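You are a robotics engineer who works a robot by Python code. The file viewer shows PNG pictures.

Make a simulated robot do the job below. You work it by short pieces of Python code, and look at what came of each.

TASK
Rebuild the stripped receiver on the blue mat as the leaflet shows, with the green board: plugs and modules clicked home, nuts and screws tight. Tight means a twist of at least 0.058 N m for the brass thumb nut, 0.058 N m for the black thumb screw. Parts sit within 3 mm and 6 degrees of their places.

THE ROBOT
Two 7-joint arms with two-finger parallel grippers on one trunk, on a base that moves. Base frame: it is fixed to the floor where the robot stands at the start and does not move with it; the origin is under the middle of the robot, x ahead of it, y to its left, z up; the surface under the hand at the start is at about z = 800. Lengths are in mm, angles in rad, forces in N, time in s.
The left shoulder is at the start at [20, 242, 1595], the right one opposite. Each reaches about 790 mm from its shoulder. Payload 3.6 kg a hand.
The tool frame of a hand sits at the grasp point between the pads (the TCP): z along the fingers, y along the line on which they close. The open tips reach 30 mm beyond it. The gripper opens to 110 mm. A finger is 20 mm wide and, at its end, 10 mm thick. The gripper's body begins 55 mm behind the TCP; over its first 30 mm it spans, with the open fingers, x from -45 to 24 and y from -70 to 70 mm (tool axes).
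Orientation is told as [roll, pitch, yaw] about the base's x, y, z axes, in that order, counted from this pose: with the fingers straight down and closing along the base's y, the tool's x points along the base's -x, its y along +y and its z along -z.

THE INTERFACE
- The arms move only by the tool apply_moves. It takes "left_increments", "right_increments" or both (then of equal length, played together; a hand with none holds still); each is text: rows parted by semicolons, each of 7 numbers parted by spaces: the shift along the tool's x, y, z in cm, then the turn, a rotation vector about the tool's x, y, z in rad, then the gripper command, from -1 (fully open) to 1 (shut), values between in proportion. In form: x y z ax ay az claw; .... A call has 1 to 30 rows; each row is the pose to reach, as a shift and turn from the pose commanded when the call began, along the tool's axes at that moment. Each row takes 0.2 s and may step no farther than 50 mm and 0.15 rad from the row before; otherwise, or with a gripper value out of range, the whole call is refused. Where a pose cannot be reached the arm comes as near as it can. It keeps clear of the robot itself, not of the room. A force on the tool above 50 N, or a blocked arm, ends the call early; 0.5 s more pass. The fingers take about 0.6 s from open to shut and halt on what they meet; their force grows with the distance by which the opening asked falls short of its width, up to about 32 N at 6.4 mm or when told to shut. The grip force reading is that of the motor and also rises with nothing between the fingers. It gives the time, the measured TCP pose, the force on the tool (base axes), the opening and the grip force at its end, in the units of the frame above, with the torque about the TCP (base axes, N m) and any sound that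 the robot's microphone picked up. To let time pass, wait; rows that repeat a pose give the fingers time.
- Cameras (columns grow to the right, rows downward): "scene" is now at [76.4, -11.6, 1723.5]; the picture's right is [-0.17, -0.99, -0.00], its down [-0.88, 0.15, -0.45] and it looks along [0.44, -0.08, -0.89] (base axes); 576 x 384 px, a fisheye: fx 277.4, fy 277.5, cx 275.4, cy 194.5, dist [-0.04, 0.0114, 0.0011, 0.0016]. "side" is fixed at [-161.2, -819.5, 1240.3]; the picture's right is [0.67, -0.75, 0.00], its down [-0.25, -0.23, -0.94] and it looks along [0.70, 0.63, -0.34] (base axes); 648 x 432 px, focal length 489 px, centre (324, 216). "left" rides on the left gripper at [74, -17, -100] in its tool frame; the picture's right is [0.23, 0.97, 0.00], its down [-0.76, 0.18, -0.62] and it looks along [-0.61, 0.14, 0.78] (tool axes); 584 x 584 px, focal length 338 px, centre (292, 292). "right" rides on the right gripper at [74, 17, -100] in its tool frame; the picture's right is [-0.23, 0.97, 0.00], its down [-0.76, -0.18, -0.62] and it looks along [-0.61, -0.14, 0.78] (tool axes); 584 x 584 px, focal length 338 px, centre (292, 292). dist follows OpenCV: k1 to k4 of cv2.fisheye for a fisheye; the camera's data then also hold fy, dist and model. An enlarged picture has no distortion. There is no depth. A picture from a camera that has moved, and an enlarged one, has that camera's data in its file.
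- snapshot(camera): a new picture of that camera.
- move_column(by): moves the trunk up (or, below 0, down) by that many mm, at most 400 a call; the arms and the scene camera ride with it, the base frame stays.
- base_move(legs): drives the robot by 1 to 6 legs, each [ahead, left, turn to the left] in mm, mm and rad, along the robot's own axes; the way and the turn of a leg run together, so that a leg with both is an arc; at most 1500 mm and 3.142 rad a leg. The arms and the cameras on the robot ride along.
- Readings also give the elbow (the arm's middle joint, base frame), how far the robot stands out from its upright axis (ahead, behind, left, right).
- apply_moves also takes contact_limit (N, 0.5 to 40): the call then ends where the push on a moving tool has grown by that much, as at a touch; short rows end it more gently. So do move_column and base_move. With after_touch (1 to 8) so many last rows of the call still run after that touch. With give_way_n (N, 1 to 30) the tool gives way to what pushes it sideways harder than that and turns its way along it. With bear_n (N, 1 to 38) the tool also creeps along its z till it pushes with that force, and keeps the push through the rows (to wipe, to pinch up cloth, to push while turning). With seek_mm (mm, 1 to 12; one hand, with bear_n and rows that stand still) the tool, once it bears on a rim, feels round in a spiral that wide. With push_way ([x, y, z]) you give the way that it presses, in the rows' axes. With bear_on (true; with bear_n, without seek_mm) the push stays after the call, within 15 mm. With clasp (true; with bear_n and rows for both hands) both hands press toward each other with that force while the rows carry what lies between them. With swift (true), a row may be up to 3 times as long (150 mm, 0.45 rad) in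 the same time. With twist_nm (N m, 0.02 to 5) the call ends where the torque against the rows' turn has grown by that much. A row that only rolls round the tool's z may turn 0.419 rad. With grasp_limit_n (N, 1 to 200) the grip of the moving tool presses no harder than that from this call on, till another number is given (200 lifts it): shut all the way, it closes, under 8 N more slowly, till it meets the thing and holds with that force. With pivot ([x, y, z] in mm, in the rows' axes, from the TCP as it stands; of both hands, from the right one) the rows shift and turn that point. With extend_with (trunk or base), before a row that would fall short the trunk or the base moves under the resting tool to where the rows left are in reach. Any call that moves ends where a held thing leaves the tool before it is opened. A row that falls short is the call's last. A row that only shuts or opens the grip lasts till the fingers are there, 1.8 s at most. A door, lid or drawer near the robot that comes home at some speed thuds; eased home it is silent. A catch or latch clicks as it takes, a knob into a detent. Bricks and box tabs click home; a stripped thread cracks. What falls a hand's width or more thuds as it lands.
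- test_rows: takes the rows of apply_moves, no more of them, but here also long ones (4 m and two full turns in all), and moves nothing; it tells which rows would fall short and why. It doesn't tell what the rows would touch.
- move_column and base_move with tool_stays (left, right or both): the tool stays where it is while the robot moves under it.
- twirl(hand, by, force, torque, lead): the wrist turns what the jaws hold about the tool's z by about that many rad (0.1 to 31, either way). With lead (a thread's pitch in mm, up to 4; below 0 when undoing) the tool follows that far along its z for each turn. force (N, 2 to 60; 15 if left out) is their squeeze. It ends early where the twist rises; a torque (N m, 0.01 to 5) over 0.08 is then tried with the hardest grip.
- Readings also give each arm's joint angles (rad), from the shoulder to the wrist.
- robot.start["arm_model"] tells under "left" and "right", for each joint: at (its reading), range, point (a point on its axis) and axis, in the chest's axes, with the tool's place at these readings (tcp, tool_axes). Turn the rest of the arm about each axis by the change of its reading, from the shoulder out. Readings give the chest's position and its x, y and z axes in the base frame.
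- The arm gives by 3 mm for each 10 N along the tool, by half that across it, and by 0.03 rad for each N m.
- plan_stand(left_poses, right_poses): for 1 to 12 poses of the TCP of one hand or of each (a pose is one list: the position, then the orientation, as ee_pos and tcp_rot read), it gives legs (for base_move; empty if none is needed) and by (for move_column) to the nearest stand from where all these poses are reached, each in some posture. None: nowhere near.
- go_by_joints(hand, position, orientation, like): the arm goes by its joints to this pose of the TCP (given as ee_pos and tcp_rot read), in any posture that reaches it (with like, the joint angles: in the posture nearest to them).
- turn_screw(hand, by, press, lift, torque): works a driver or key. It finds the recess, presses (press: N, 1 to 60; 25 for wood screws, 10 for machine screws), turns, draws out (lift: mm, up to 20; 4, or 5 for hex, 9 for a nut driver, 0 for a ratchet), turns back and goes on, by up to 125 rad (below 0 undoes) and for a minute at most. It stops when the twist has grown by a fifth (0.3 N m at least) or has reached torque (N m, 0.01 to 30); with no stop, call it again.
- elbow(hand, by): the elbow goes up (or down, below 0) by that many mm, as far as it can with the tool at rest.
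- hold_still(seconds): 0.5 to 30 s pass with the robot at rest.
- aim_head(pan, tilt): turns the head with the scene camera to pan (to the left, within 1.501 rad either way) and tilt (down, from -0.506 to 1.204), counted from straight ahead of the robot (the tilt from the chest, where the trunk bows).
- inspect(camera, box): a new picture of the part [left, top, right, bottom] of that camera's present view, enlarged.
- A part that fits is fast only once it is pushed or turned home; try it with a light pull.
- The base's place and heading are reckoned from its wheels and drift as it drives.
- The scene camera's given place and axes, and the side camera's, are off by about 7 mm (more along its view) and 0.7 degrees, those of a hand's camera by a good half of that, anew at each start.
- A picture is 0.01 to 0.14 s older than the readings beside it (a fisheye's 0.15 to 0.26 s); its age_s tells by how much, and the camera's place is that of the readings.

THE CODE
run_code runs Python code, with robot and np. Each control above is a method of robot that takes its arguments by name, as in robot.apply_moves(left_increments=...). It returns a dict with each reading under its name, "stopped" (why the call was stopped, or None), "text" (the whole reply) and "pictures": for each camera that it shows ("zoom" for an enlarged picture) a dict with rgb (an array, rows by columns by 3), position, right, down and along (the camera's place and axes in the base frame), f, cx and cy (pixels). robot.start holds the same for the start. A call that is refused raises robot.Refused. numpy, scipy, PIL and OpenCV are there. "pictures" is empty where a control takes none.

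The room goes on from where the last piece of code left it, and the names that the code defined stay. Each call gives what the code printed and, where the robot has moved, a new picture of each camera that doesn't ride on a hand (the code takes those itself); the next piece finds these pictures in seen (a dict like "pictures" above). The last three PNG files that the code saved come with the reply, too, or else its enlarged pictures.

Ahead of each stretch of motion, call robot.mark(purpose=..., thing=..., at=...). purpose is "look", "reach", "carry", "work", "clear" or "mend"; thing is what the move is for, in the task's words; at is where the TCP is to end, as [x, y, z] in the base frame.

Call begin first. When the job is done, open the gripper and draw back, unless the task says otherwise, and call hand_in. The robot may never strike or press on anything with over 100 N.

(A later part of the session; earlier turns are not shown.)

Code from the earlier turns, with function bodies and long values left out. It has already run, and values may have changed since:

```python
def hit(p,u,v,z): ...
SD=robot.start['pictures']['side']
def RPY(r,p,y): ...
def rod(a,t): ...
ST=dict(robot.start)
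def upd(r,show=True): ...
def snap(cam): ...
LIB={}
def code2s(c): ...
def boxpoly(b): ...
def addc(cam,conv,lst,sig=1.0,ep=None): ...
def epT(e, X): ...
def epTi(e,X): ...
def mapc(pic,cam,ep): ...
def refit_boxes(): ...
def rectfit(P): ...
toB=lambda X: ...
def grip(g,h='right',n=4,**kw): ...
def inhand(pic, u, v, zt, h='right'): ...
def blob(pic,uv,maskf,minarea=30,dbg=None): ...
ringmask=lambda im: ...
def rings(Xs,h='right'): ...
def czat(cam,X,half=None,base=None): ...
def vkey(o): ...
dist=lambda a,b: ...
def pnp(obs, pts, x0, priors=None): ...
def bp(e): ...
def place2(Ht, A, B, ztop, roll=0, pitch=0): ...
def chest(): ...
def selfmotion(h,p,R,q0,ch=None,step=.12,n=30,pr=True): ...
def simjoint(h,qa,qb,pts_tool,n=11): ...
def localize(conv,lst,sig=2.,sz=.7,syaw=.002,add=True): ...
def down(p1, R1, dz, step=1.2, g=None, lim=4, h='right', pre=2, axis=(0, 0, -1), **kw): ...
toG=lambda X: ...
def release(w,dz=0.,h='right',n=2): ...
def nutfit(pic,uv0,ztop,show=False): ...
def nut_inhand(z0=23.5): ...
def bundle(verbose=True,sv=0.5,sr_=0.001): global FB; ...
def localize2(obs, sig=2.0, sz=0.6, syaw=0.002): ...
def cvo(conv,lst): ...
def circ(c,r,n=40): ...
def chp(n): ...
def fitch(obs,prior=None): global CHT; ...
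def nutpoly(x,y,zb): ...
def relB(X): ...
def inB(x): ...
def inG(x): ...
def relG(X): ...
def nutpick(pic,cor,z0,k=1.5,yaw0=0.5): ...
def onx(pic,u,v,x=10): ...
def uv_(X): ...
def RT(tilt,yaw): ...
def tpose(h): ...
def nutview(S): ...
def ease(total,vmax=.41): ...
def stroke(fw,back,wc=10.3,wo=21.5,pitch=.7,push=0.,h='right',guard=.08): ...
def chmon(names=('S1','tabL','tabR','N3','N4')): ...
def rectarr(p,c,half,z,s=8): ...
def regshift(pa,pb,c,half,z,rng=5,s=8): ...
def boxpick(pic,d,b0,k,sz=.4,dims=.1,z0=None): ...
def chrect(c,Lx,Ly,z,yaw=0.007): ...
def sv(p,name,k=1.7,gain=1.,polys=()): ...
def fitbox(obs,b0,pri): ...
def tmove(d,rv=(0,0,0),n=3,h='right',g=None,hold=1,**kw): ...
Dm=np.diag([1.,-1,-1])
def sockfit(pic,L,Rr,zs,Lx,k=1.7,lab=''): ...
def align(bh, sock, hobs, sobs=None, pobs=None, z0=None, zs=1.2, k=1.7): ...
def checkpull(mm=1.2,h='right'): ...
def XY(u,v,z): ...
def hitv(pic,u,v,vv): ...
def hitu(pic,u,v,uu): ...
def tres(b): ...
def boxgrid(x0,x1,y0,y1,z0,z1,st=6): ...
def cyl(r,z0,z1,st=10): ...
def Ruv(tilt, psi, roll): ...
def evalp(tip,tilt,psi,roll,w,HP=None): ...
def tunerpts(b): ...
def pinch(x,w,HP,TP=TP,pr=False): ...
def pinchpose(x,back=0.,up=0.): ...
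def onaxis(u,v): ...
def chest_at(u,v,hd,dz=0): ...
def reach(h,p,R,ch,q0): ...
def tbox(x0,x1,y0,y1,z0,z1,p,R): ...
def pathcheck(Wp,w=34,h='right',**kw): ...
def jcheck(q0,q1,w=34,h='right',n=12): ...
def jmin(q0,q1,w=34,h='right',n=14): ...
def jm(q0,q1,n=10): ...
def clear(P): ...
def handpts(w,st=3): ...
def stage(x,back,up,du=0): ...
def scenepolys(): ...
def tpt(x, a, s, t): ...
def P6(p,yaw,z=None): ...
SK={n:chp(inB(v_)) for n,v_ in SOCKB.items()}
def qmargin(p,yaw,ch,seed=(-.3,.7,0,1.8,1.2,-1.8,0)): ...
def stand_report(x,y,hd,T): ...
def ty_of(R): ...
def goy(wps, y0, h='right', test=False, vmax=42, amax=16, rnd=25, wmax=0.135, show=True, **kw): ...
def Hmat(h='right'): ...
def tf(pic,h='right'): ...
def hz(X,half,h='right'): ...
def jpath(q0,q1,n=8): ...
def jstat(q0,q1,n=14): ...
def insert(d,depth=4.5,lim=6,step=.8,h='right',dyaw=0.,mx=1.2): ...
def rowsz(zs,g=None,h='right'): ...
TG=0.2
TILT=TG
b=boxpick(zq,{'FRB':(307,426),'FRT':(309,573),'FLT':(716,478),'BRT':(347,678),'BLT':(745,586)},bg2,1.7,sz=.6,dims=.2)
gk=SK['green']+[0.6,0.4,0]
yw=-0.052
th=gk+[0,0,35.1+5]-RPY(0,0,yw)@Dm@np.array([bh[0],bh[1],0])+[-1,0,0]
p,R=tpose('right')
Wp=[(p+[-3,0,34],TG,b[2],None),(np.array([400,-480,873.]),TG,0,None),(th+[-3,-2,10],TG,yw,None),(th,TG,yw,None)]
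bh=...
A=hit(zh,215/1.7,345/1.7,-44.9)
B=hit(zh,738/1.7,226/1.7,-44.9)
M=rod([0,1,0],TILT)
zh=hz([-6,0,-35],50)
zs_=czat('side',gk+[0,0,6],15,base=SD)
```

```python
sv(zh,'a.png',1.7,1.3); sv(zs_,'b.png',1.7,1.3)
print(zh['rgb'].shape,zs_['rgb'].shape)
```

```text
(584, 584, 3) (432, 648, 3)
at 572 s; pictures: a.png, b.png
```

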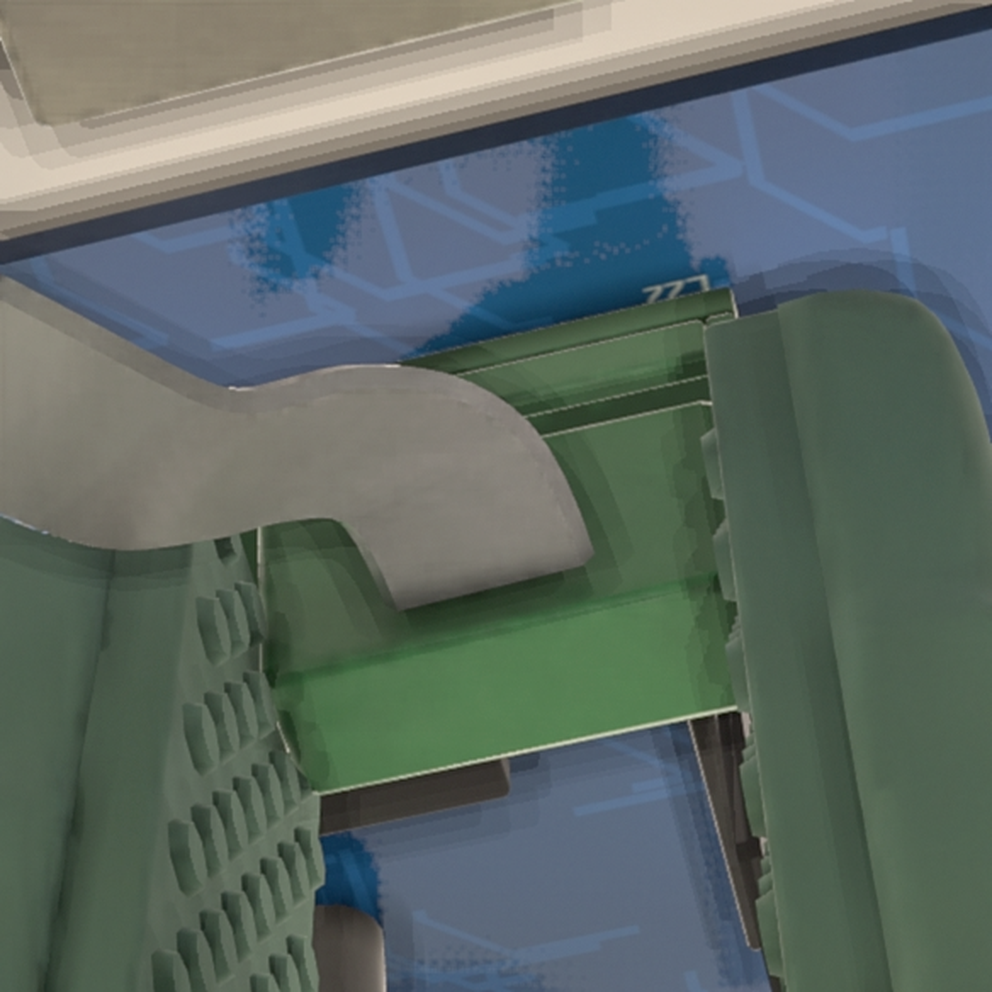

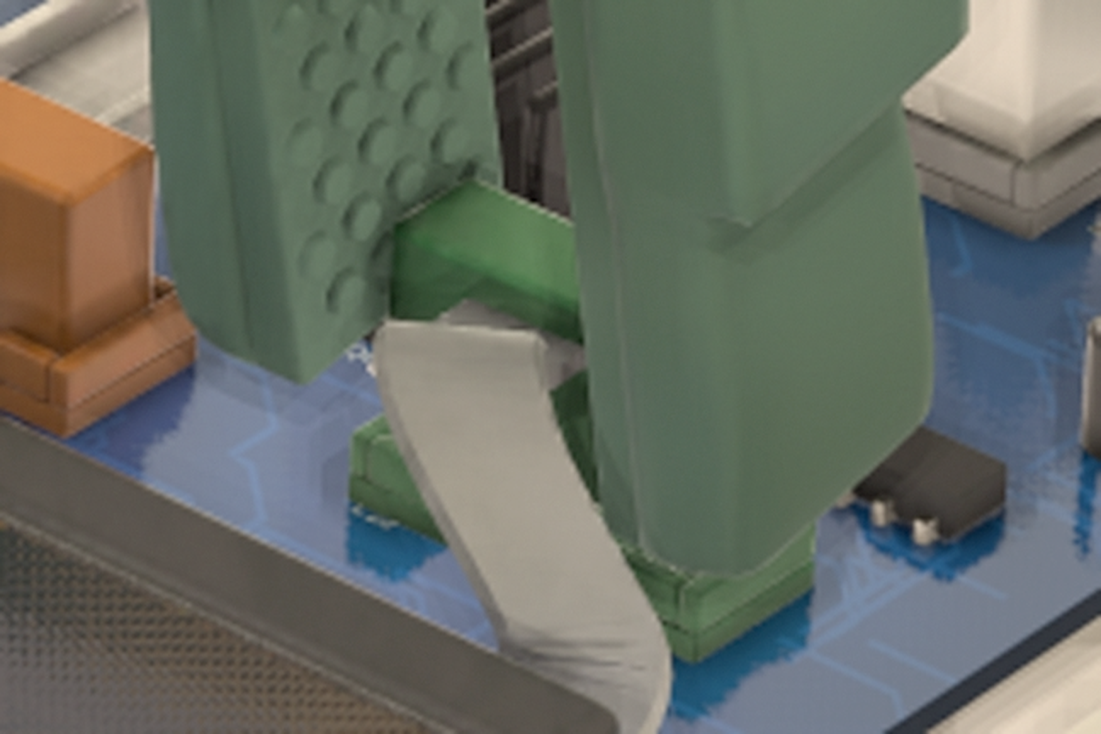

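```python
d,dy=align(bh,(11.6,25.9,1.8),(zh,{'BRi':(708,376),'BRo':(729,289)}),(zs_,{'BLo':(695,593),'BRo':(351,434),'FLo':(817,518)}),{'BRT':(393,227),'FRT':(480,180)},z0=-36.6)
d2,dy2=align(bh,(11.6,25.9,1.8),(zh,{'BRi':(708,376)}),(zs_,{'BLo':(695,593),'BRo':(351,434),'FLo':(817,518)}),{'BRT':(393,227),'FRT':(480,180)},z0=-36.6)
```

```text
socket [ -6.24    0.28  -36.833   0.037] offset H [ 0.51  0.32 -1.73] dyaw 0.036 res [-2.2 -7.5  1.5 10.6  2.   1.5 -4.4  1.5 -1.2 -0.5  3.7 -1.3 -0.1 -1.2 -0.2]
socket [ -6.97    0.386 -36.758   0.   ] offset H [-0.22  0.43 -1.66] dyaw -0.001 res [-0.   0.5  1.   1.2 -1.5 -1.2  0.1  0.3  2.1 -0.3 -1.7 -0.1 -0.1]
at 572 s; pictures: none, as the robot has not moved
```

```python
robot.mark(purpose='work',thing='green plug',at=[414.7,-449.8,853.5])
r=insert(d2,lim=8); print(r['text'][-700:])
```

```text
t 574.4 stop=stopped in row 10 (right hand): the force on the tool changed by as much as was asked; the commanded pose now lies on the row's line, as far along as the tool got
 r p[415.5, -450.7, 854.4] r[0.001, -0.206, -0.056] F[1.6, -0.7, 1.7] T[0.01, -0.01, 0.02] w21.2 g31.0 q[-0.78  0.3   0.26  2.31  0.78 -1.56  0.79]
right joints allow a turn about the tool's z of: [1.047, -4.887] | heard: snap | stopped in row 10 (right hand): the force on the tool changed by as much as was asked; the commanded pose now lies on the row's line, as far along as the tool got
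  moved [ 1.3  -0.12 -4.55]
-0.01, 0.02]
right_gripper_width: 21.2
right_grip_force: 31.0
right_joint angles: [-0.784, 0.295, 0.264, 2.314, 0.785, -1.557, 0.791]
right_elbow: [97.7, -513.5, 1085.8]
right joints allow a turn about the tool's z of: [1.047, -4.887]
trunk travel left (down, up): [-418.0, 345.0]
robot x, y, heading: [166.8, -143.1, 0.256]
stands out: [256.0, 323.0, 611.0, 416.0]
chest position: [191.6, -137.2, 1304.9]
chest axes: [[0.9661, 0.2503, -0.0631], [-0.2508, 0.968, 0.0], [0.0611, 0.0159, 0.998]]
head pan, tilt: [-0.169, 1.105]
heard: snap
stopped in row 10 (right hand): the force on the tool changed by as much as was asked; the commanded pose now lies on the row's line, as far along as the tool got
at 574 s; pictures: scene, side
```

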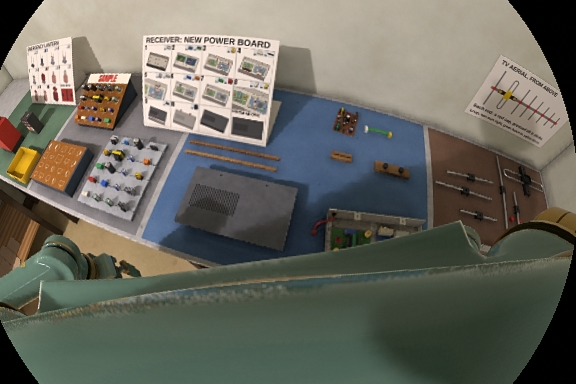

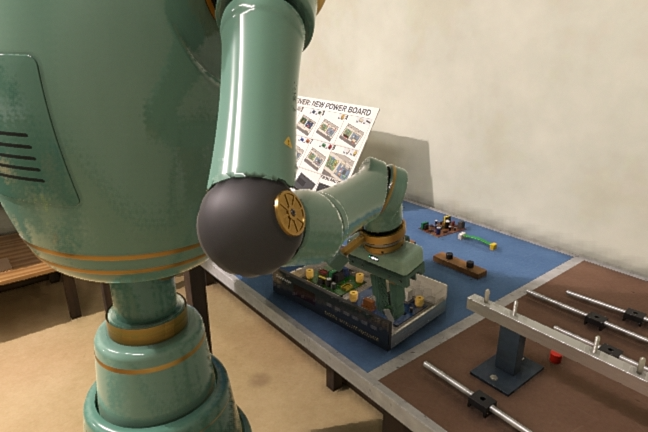

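```python
r=checkpull(1.5)
sc=snap('scene'); 
z1=robot.inspect(camera='scene',box=[200,72,245,110])['pictures']['zoom']; sv(z1,'a.png',1.6,1.0)
z2=robot.inspect(camera='scene',box=[232,76,278,114])['pictures']['zoom']; sv(z2,'b.png',1.6,1.0)
z3=robot.inspect(camera='scene',box=[295,200,355,250])['pictures']['zoom']; sv(z3,'c.png',1.6,1.3)
print(list(LIB.keys()))
```

```text
t 575.5 stop=None
 r p[414.3, -451.8, 855.6] r[0.001, -0.204, -0.056] F[0.0, 0.4, -0.3] T[0.03, 0.02, 0.0] w21.2 g31.1 q[-0.79  0.3   0.27  2.32  0.79 -1.56  0.79]
right joints allow a turn about the tool's z of: [1.047, -4.887] | heard: pop
  mean force [0.22, 0.76, -0.61]
['L0_cover', 'L0_fuse', 'L0_sink', 'R0_chA', 'R0_chB', 'R0_gplug', 'R0_rplug', 'R0_green', 'S_left', 'S_mid', 'S_right', 'sc_blueb', 'sd_blueb', 'sc_block', 'sd_block', 'sc_orange', 'sd_orange', 'sc_white', 'sd_white', 'sc_yellow', 'sd_yellow', 'sc_disp', 'sd_disp', 'sc_beige', 'sd_beige', 'sc_sink', 'sd_sink', 'sc_screws', 'sd_screws', 'sc_rplug', 'sd_rplug', 'sc_gplug', 'sd_gplug', 'sc_fuse', 'sd_fuse', 'sc_tuner', 'sd_tuner', 'sc_nutD', 'sd_nutD', 'sc_nutC', 'sd_nutC', 'sc_cvFL', 'sd_cvFL', 'sc_cvFR', 'sd_cvFR', 'sc_cvBL', 'sd_cvBL', 'sc_cvBR', 'sd_cvBR', 'sc_chFL', 'sd_chFL', 'sc_chFR', 'sd_chFR', 'sc_chBL', 'sd_chBL', 'sc_chBR', 'sd_chBR', 'sc_chM', 'sd_chM', 'blue_close', 'r5_orange', 'r5_yellow', 'green_close', 'r9_gR', 'r9_gL', 'r9_rplug', 'r9_all', 'sd_green_in', 'sd_blue_in', 'nutA_in', 'sd_leaf', 'r12_disp', 'r13', 'r14', 'r14_fuse', 'r15', 'r15_gR', 'r15_gL', 'r15_rplug', 'r15_green', 'r20', 'r21_pocket', 'r21', 'r21_gL', 'r21_gR', 'r21_gp', 'r22_gR', 'sd2_disp', 'sc2_disp', 't1a', 't1b', 'r30_yel', 'r30', 'r31', 'r31_gp']
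at 575 s; pictures: scene, side, a.png, b.png, c.png
```

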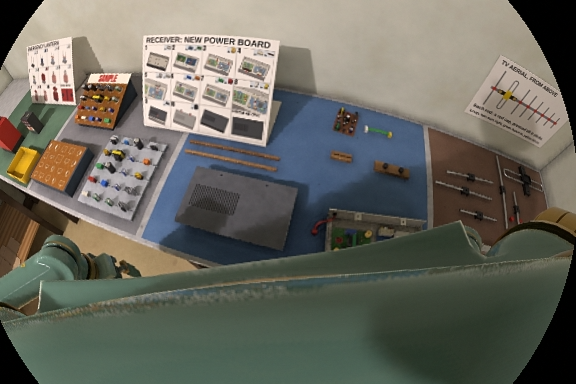

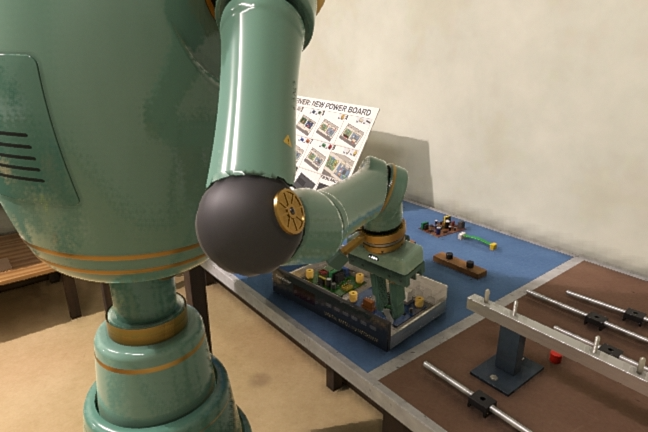

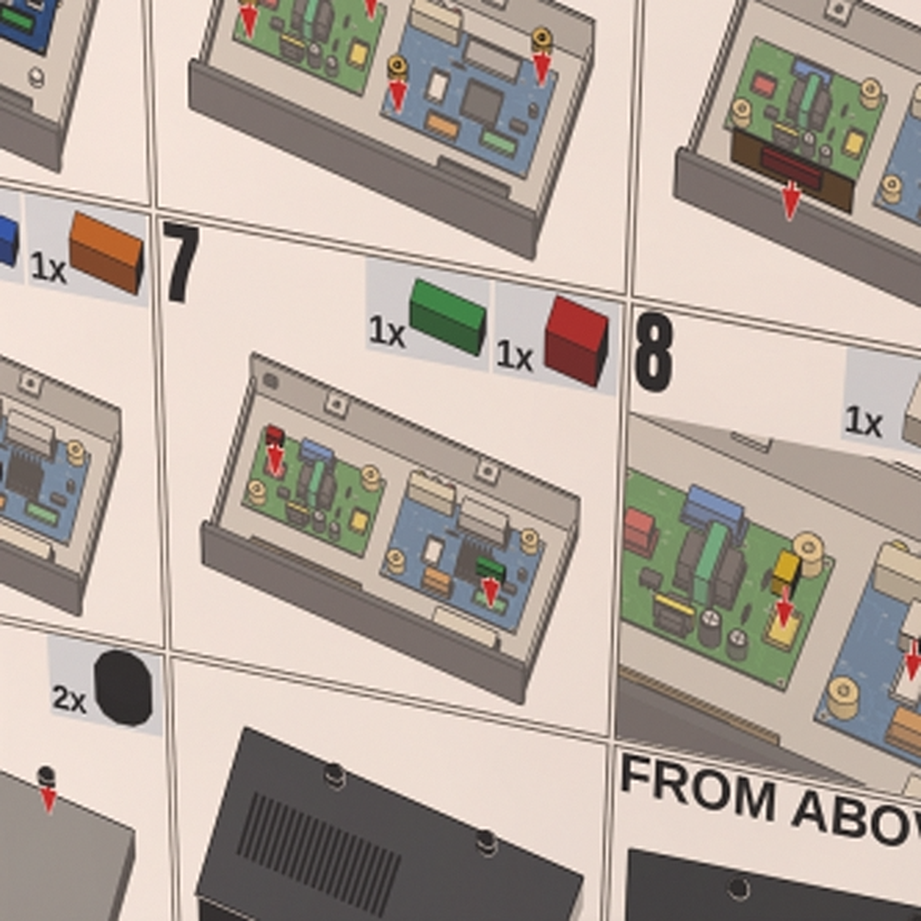

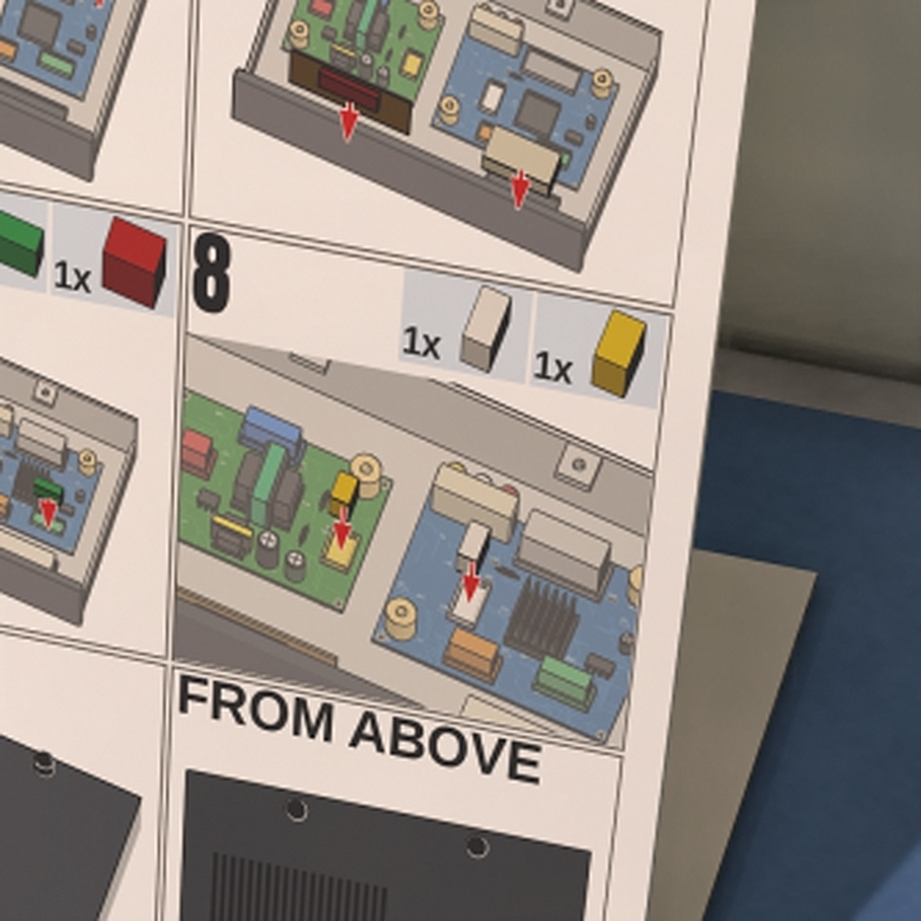

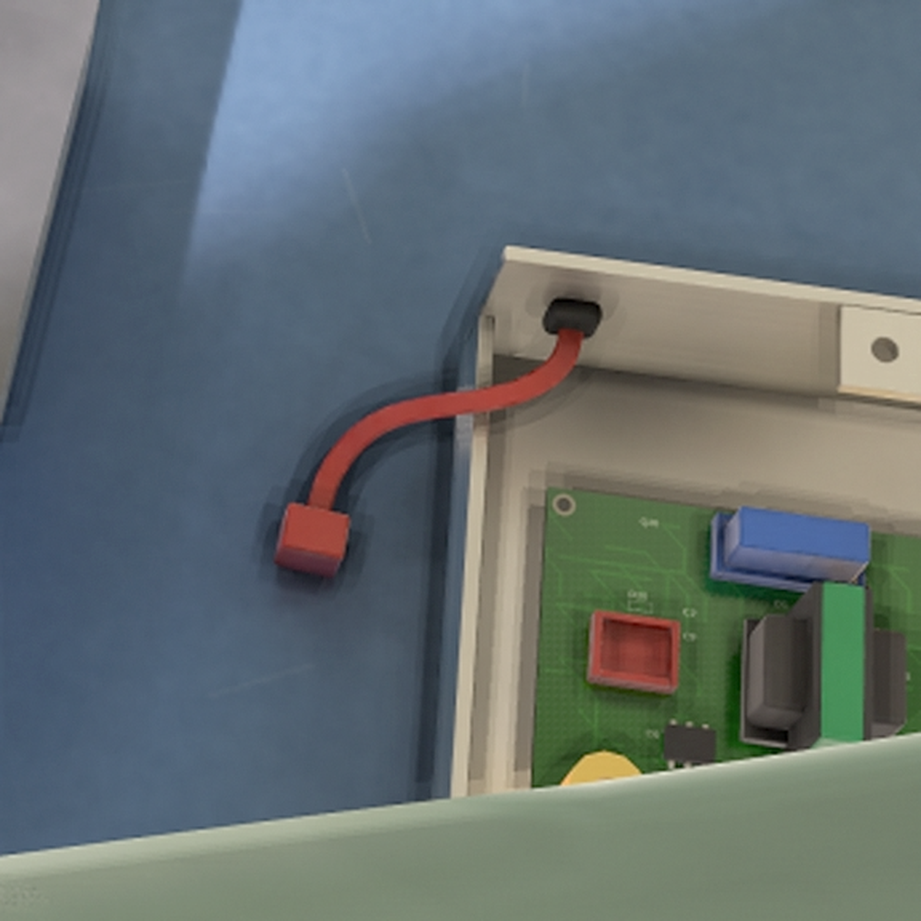

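```python
print(r['text'])
zh=hz([-6.7,0,-33],22); 
zs_=czat('side',[422.5,-451,826],22,base=SD)
sv(zh,'a.png',1.7,1.3); sv(zs_,'b.png',1.7,1.3)
```

```text
time_s: 575.5
left_ee_pos: [279.8, 226.5, 890.1]
left_tcp_rot: [-0.002, -0.001, 0.653]
left_ft_force: [0.2, -0.1, 0.1]
left_mean force: [0.11, -0.22, -0.19]
left_torque: [0.0, -0.01, -0.02]
left_gripper_width: 109.9
left_grip_force: 0.0
left_joint angles: [-0.23, 1.292, -0.564, 2.342, 1.141, -1.445, 1.787]
left_elbow: [71.2, 385.6, 1200.4]
right_ee_pos: [414.3, -451.8, 855.6]
right_tcp_rot: [0.001, -0.204, -0.056]
right_ft_force: [0.0, 0.4, -0.3]
right_mean force: [0.22, 0.76, -0.61]
right_torque: [0.03, 0.02, 0.0]
right_gripper_width: 21.2
right_grip_force: 31.1
right_joint angles: [-0.792, 0.297, 0.269, 2.321, 0.791, -1.559, 0.791]
right_elbow: [97.2, -513.4, 1088.7]
right joints allow a turn about the tool's z of: [1.047, -4.887]
trunk travel left (down, up): [-418.0, 345.0]
robot x, y, heading: [166.8, -143.1, 0.256]
stands out: [256.0, 323.0, 611.0, 416.0]
chest position: [191.4, -137.1, 1305.0]
chest axes: [[0.9661, 0.2503, -0.063], [-0.2508, 0.968, -0.0001], [0.0609, 0.0159, 0.998]]
head pan, tilt: [-0.169, 1.105]
heard: pop
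at 575 s; pictures: a.png, b.png
```

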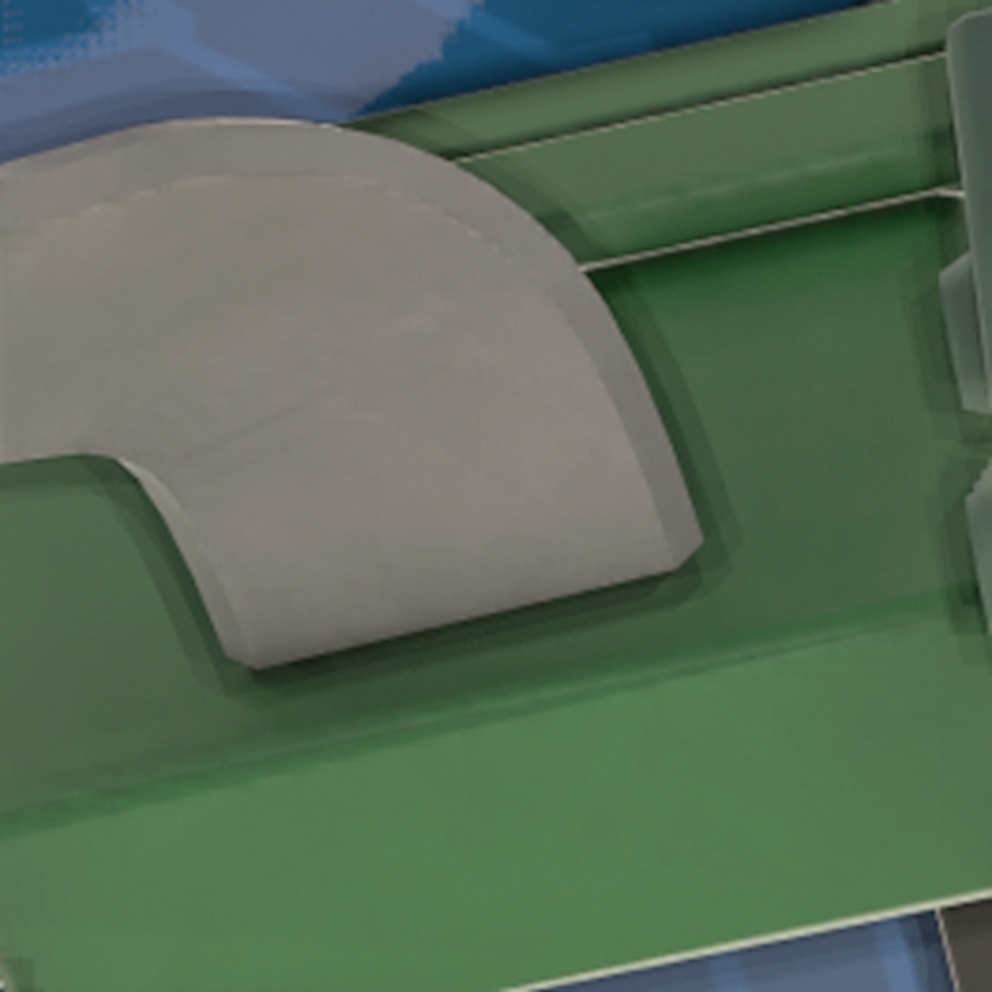

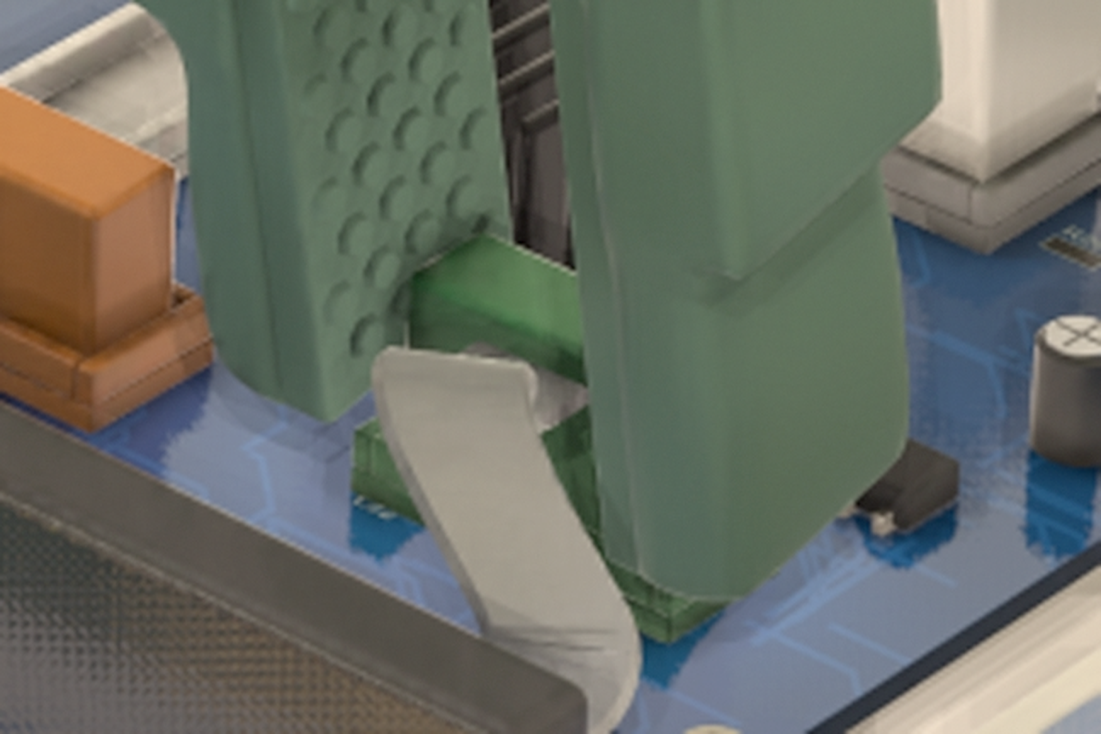

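```python
robot.mark(purpose='work',thing='green plug',at=[414.6,-451,860])
r=robot.apply_moves(right_increments=rowsz([-1.5,-3.5,-4.5,-4.5])); upd(r); print(r['text'][-120:])
zh=hz([-6.7,0,-35],40); 
zs_=czat('side',[422.5,-451,826],22,base=SD)
sv(zh,'a.png',1.7,1.3); sv(zs_,'b.png',1.7,1.3)
```

```text
t 576.3 stop=None
 r p[412.8, -451.6, 858.7] r[0.001, -0.205, -0.055] F[0.1, -0.1, -0.1] T[0.01, 0.0, 0.0] w21.2 g32.2 q[-0.79  0.3   0.27  2.33  0.8  -1.58  0.8 ]
right joints allow a turn about the tool's z of: [1.047, -4.887]

chest axes: [[0.9661, 0.2504, -0.0629], [-0.2509, 0.968, 0.0], [0.0609, 0.0158, 0.998]]
head pan, tilt: [-0.169, 1.105]
at 576 s; pictures: scene, side, a.png, b.png
```

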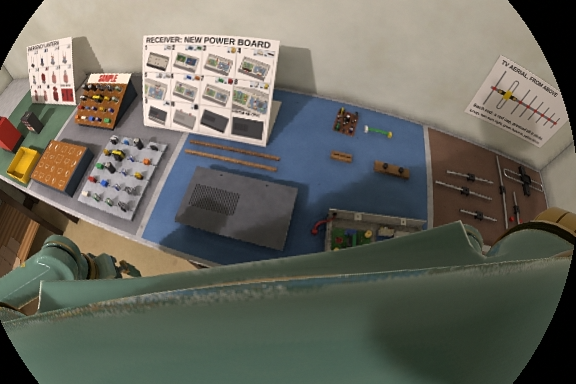

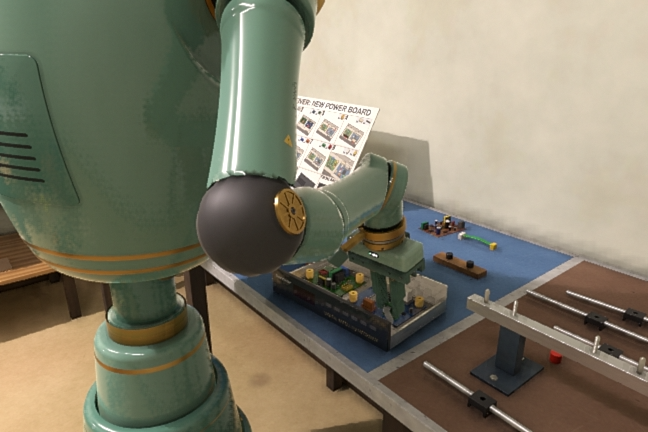

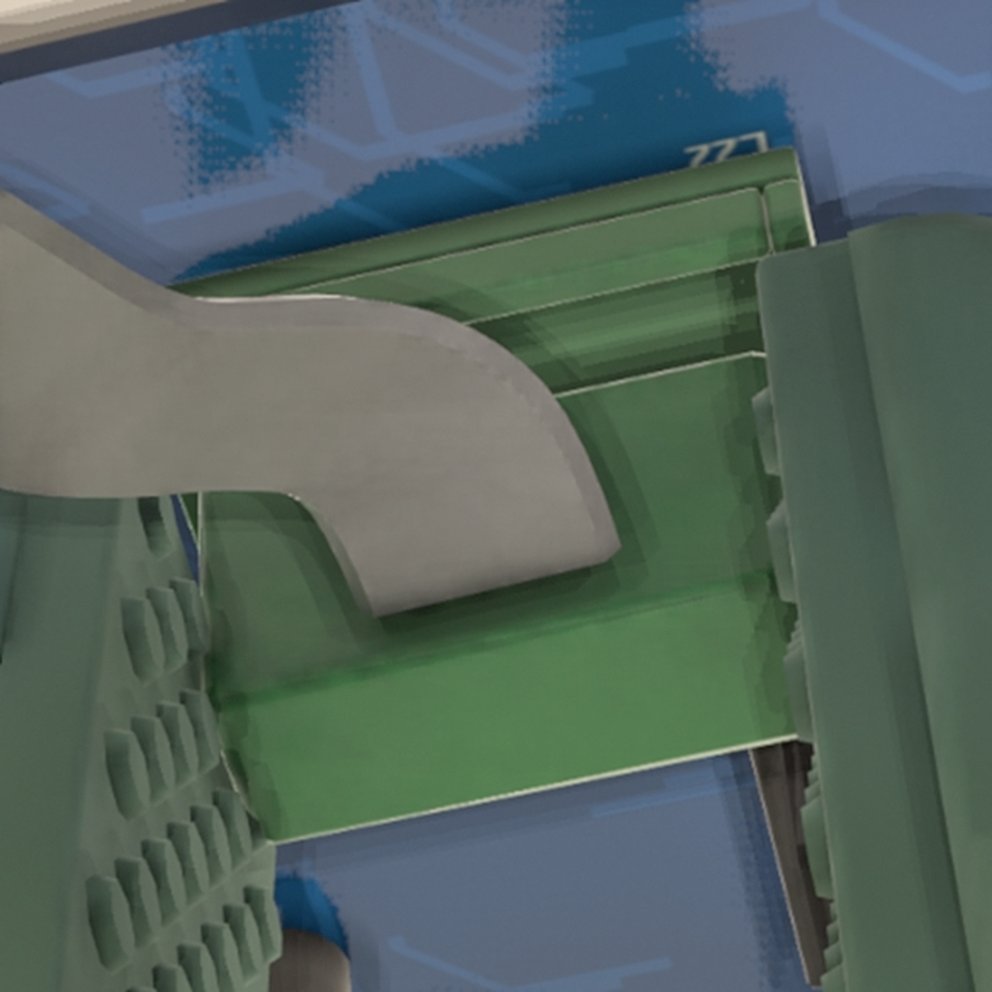

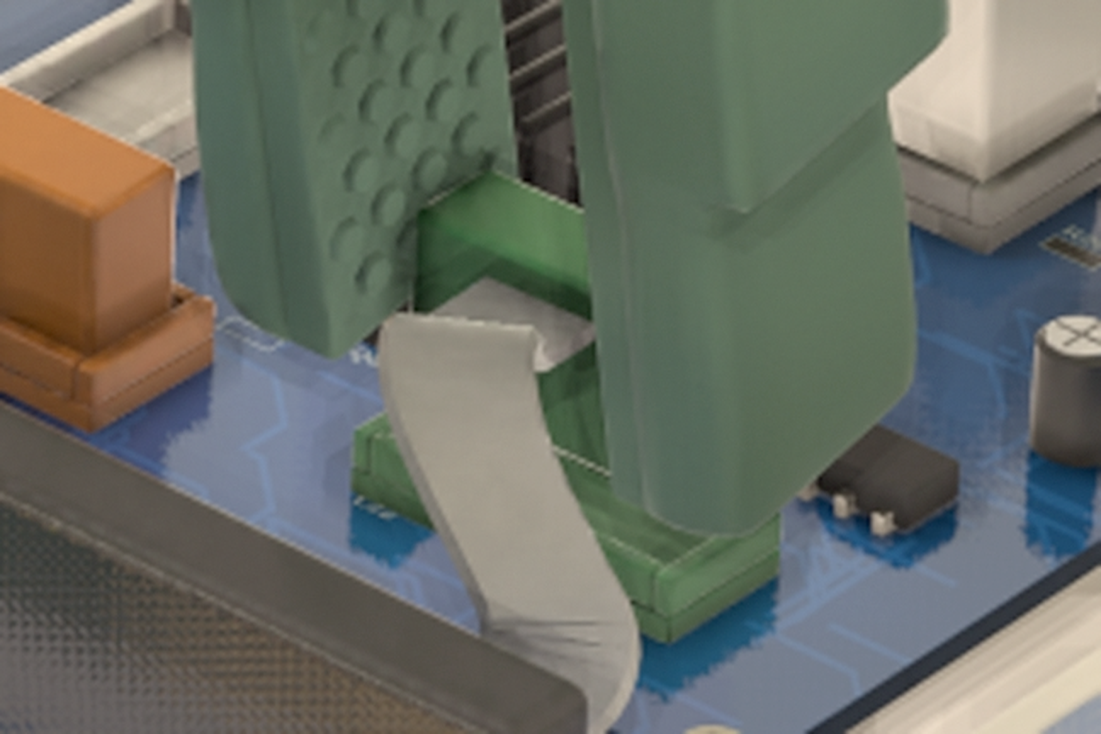

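```python
print(tpose('right')[0].round(2))
d,dy=align(bh,(11.6,25.9,1.8),(zh,{'BRi':(773,256)}),(zs_,{'BLo':(667,574),'BRo':(353,428),'FLo':(780,512)}),{'BRT':(420,213),'FRT':(492,171)},z0=-36.6)
def sockpoly(x,sock):
    P=[]
    for w in (0,sock[2]):
        P.append([rod([0,0,1],x[3])@[sx*(sock[0]/2-w),sy*(sock[1]/2-w),0]+x[:3] for sx,sy in((1,1),(1,-1),(-1,-1),(-1,1),(1,1))])
    return P
xs=np.r_[bh[0]+d[0],bh[1]+d[1],bh[5]+d[2],bh[2]+dy]
sv(zh,'a.png',1.7,1.3,boxpoly(bh)+sockpoly(xs,(11.6,25.9,1.8)))
```

```text
[ 414.84 -451.45  858.57]
socket [ -5.305  -0.437 -38.277  -0.008] offset H [ 1.44 -0.4  -3.18] dyaw -0.010 res [-0.2  0.8  0.6  2.5 -2.  -0.8  0.1 -1.   0.8 -0.2  0.5 -0.5 -1.4]
at 576 s; pictures: a.png
```

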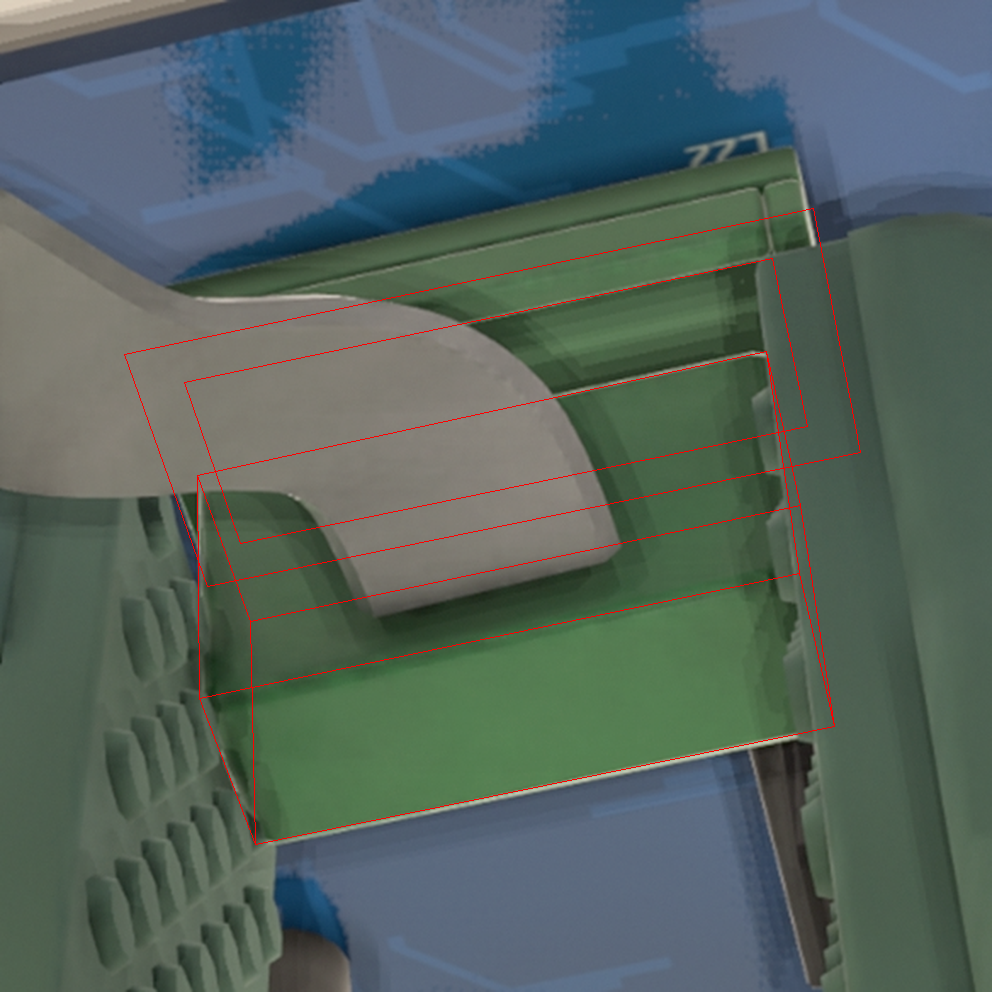

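```python
M=rod([0,1,0],TILT)
r=tmove(M@[1.25,0.35,1.2],n=2)
print(tpose('right')[0].round(2))
zh=hz([-6.7,0,-35],40); 
zs_=czat('side',[422.5,-451,826],22,base=SD)
sv(zh,'a.png',1.7,1.3); sv(zs_,'b.png',1.7,1.3)
```

```text
t 577.0 stop=None
 r p[413.8, -451.3, 858.6] r[0.003, -0.205, -0.054] F[1.2, 0.3, 0.2] T[-0.02, -0.04, -0.01] w21.2 g32.6 q[-0.79  0.3   0.27  2.33  0.8  -1.57  0.8 ]
right joints allow a turn about the tool's z of: [1.047, -4.887]
[ 415.09 -452.85  857.69]
at 577 s; pictures: scene, side, a.png, b.png
```

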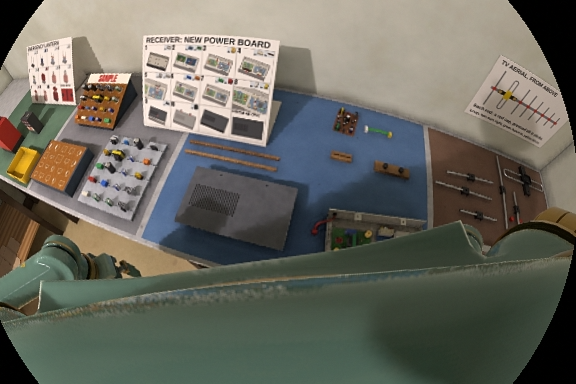

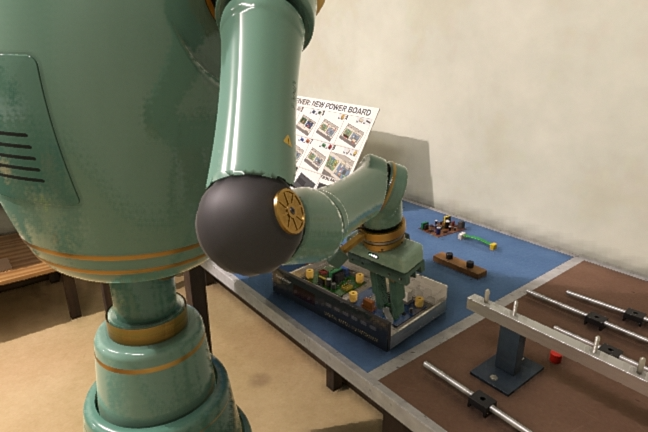

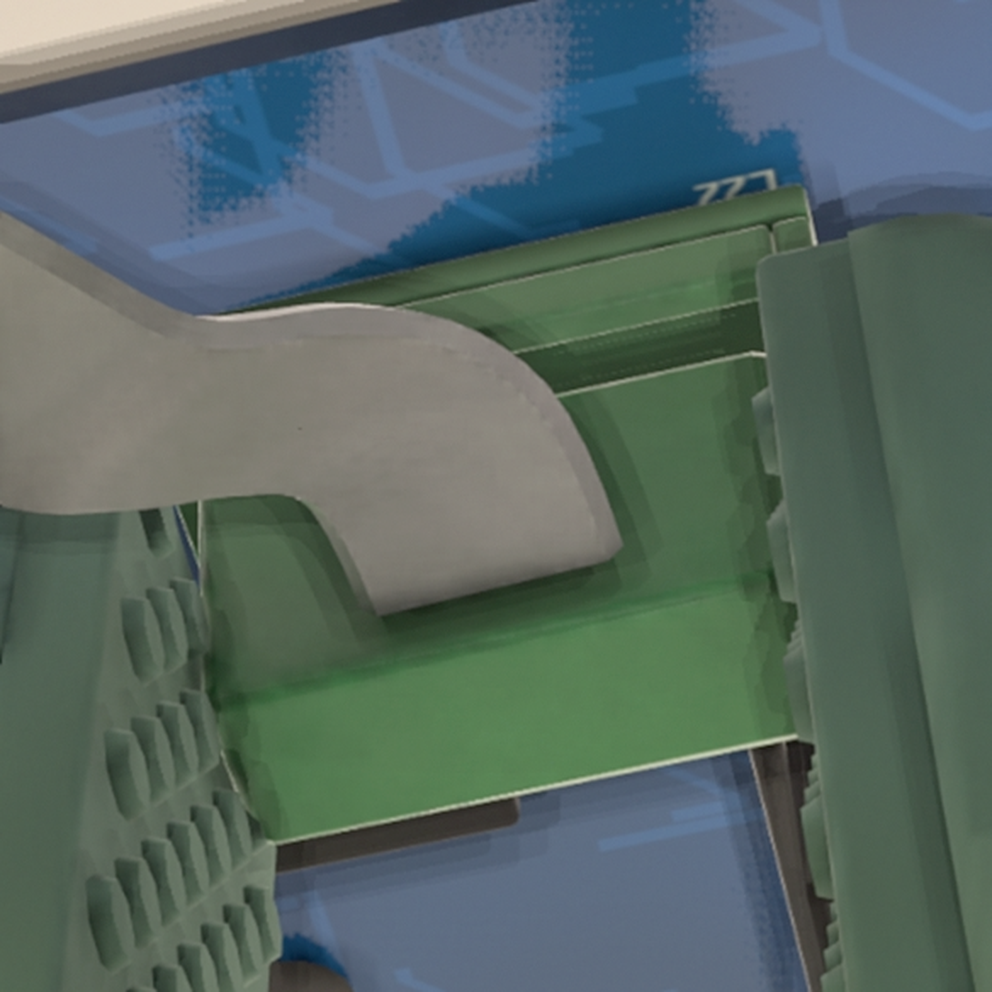

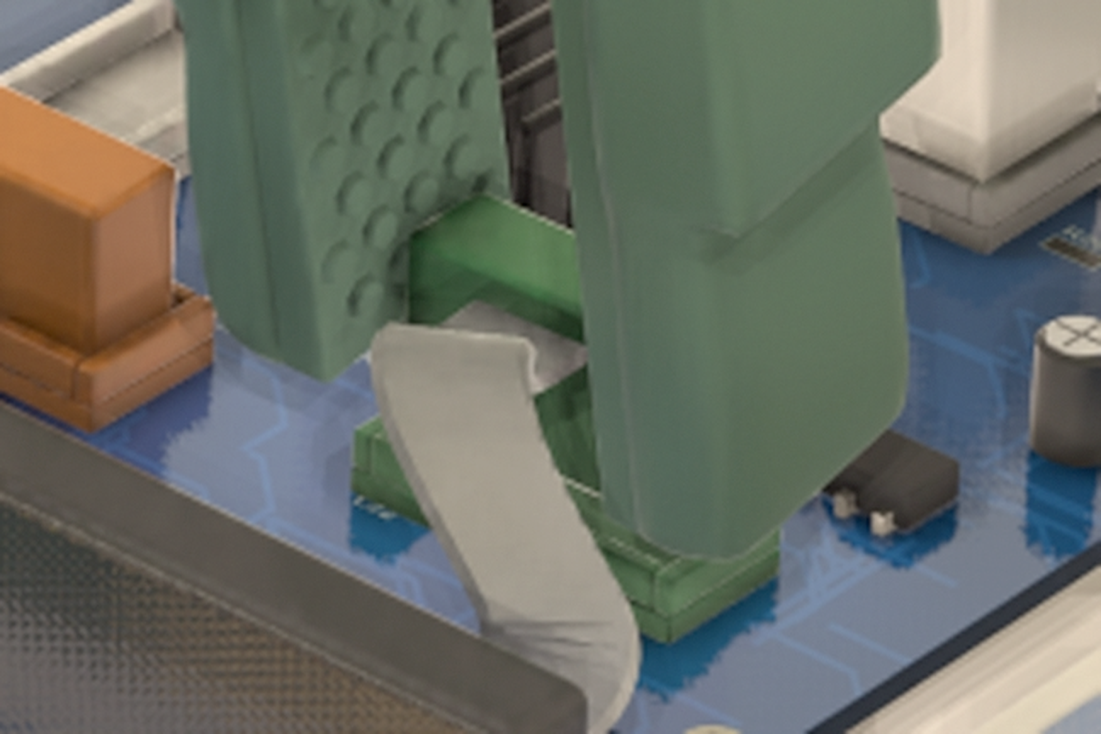

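```python
d,dy=align(bh,(11.6,25.9,1.8),(zh,{'BRi':(782,296)}),(zs_,{'BLo':(667,574),'BRo':(353,428),'FLo':(780,512)}),{'BRT':(412,236),'FRT':(483,193)},z0=-36.8)
```

```text
socket [ -6.179  -0.494 -37.043  -0.011] offset H [ 0.57 -0.45 -1.94] dyaw -0.012 res [-0.1  0.8  0.7  2.6 -2.  -0.8  0.2 -0.9  0.5 -0.4  0.6 -0.5 -0.2]
at 577 s; pictures: none, as the robot has not moved
```

```python
r=insert(np.array([0.45,-0.35,d[2]]),lim=11); 
zh=hz([-6.7,0,-35],40); 
zs_=czat('side',[422.5,-451,826],22,base=SD)
sv(zh,'a.png',1.7,1.3); sv(zs_,'b.png',1.7,1.3)
```

```text
t 580.6 stop=stopped in row 14 (right hand): the force on the tool changed by as much as was asked; the commanded pose now lies on the row's line, as far along as the tool got
 r p[414.2, -450.9, 854.5] r[0.001, -0.207, -0.054] F[0.9, -2.6, 1.5] T[-0.06, -0.07, -0.07] w21.2 g31.6 q[-0.79  0.29  0.26  2.32  0.78 -1.55  0.79]
right joints allow a turn about the tool's z of: [1.047, -4.887] | heard: snap | stopped in row 14 (right hand): the force on the tool changed by as much as was asked; the commanded pose now lies on the row's line, as far along as the tool got
  moved [ 0.53  2.4  -4.46]
at 581 s; pictures: scene, side, a.png, b.png
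```

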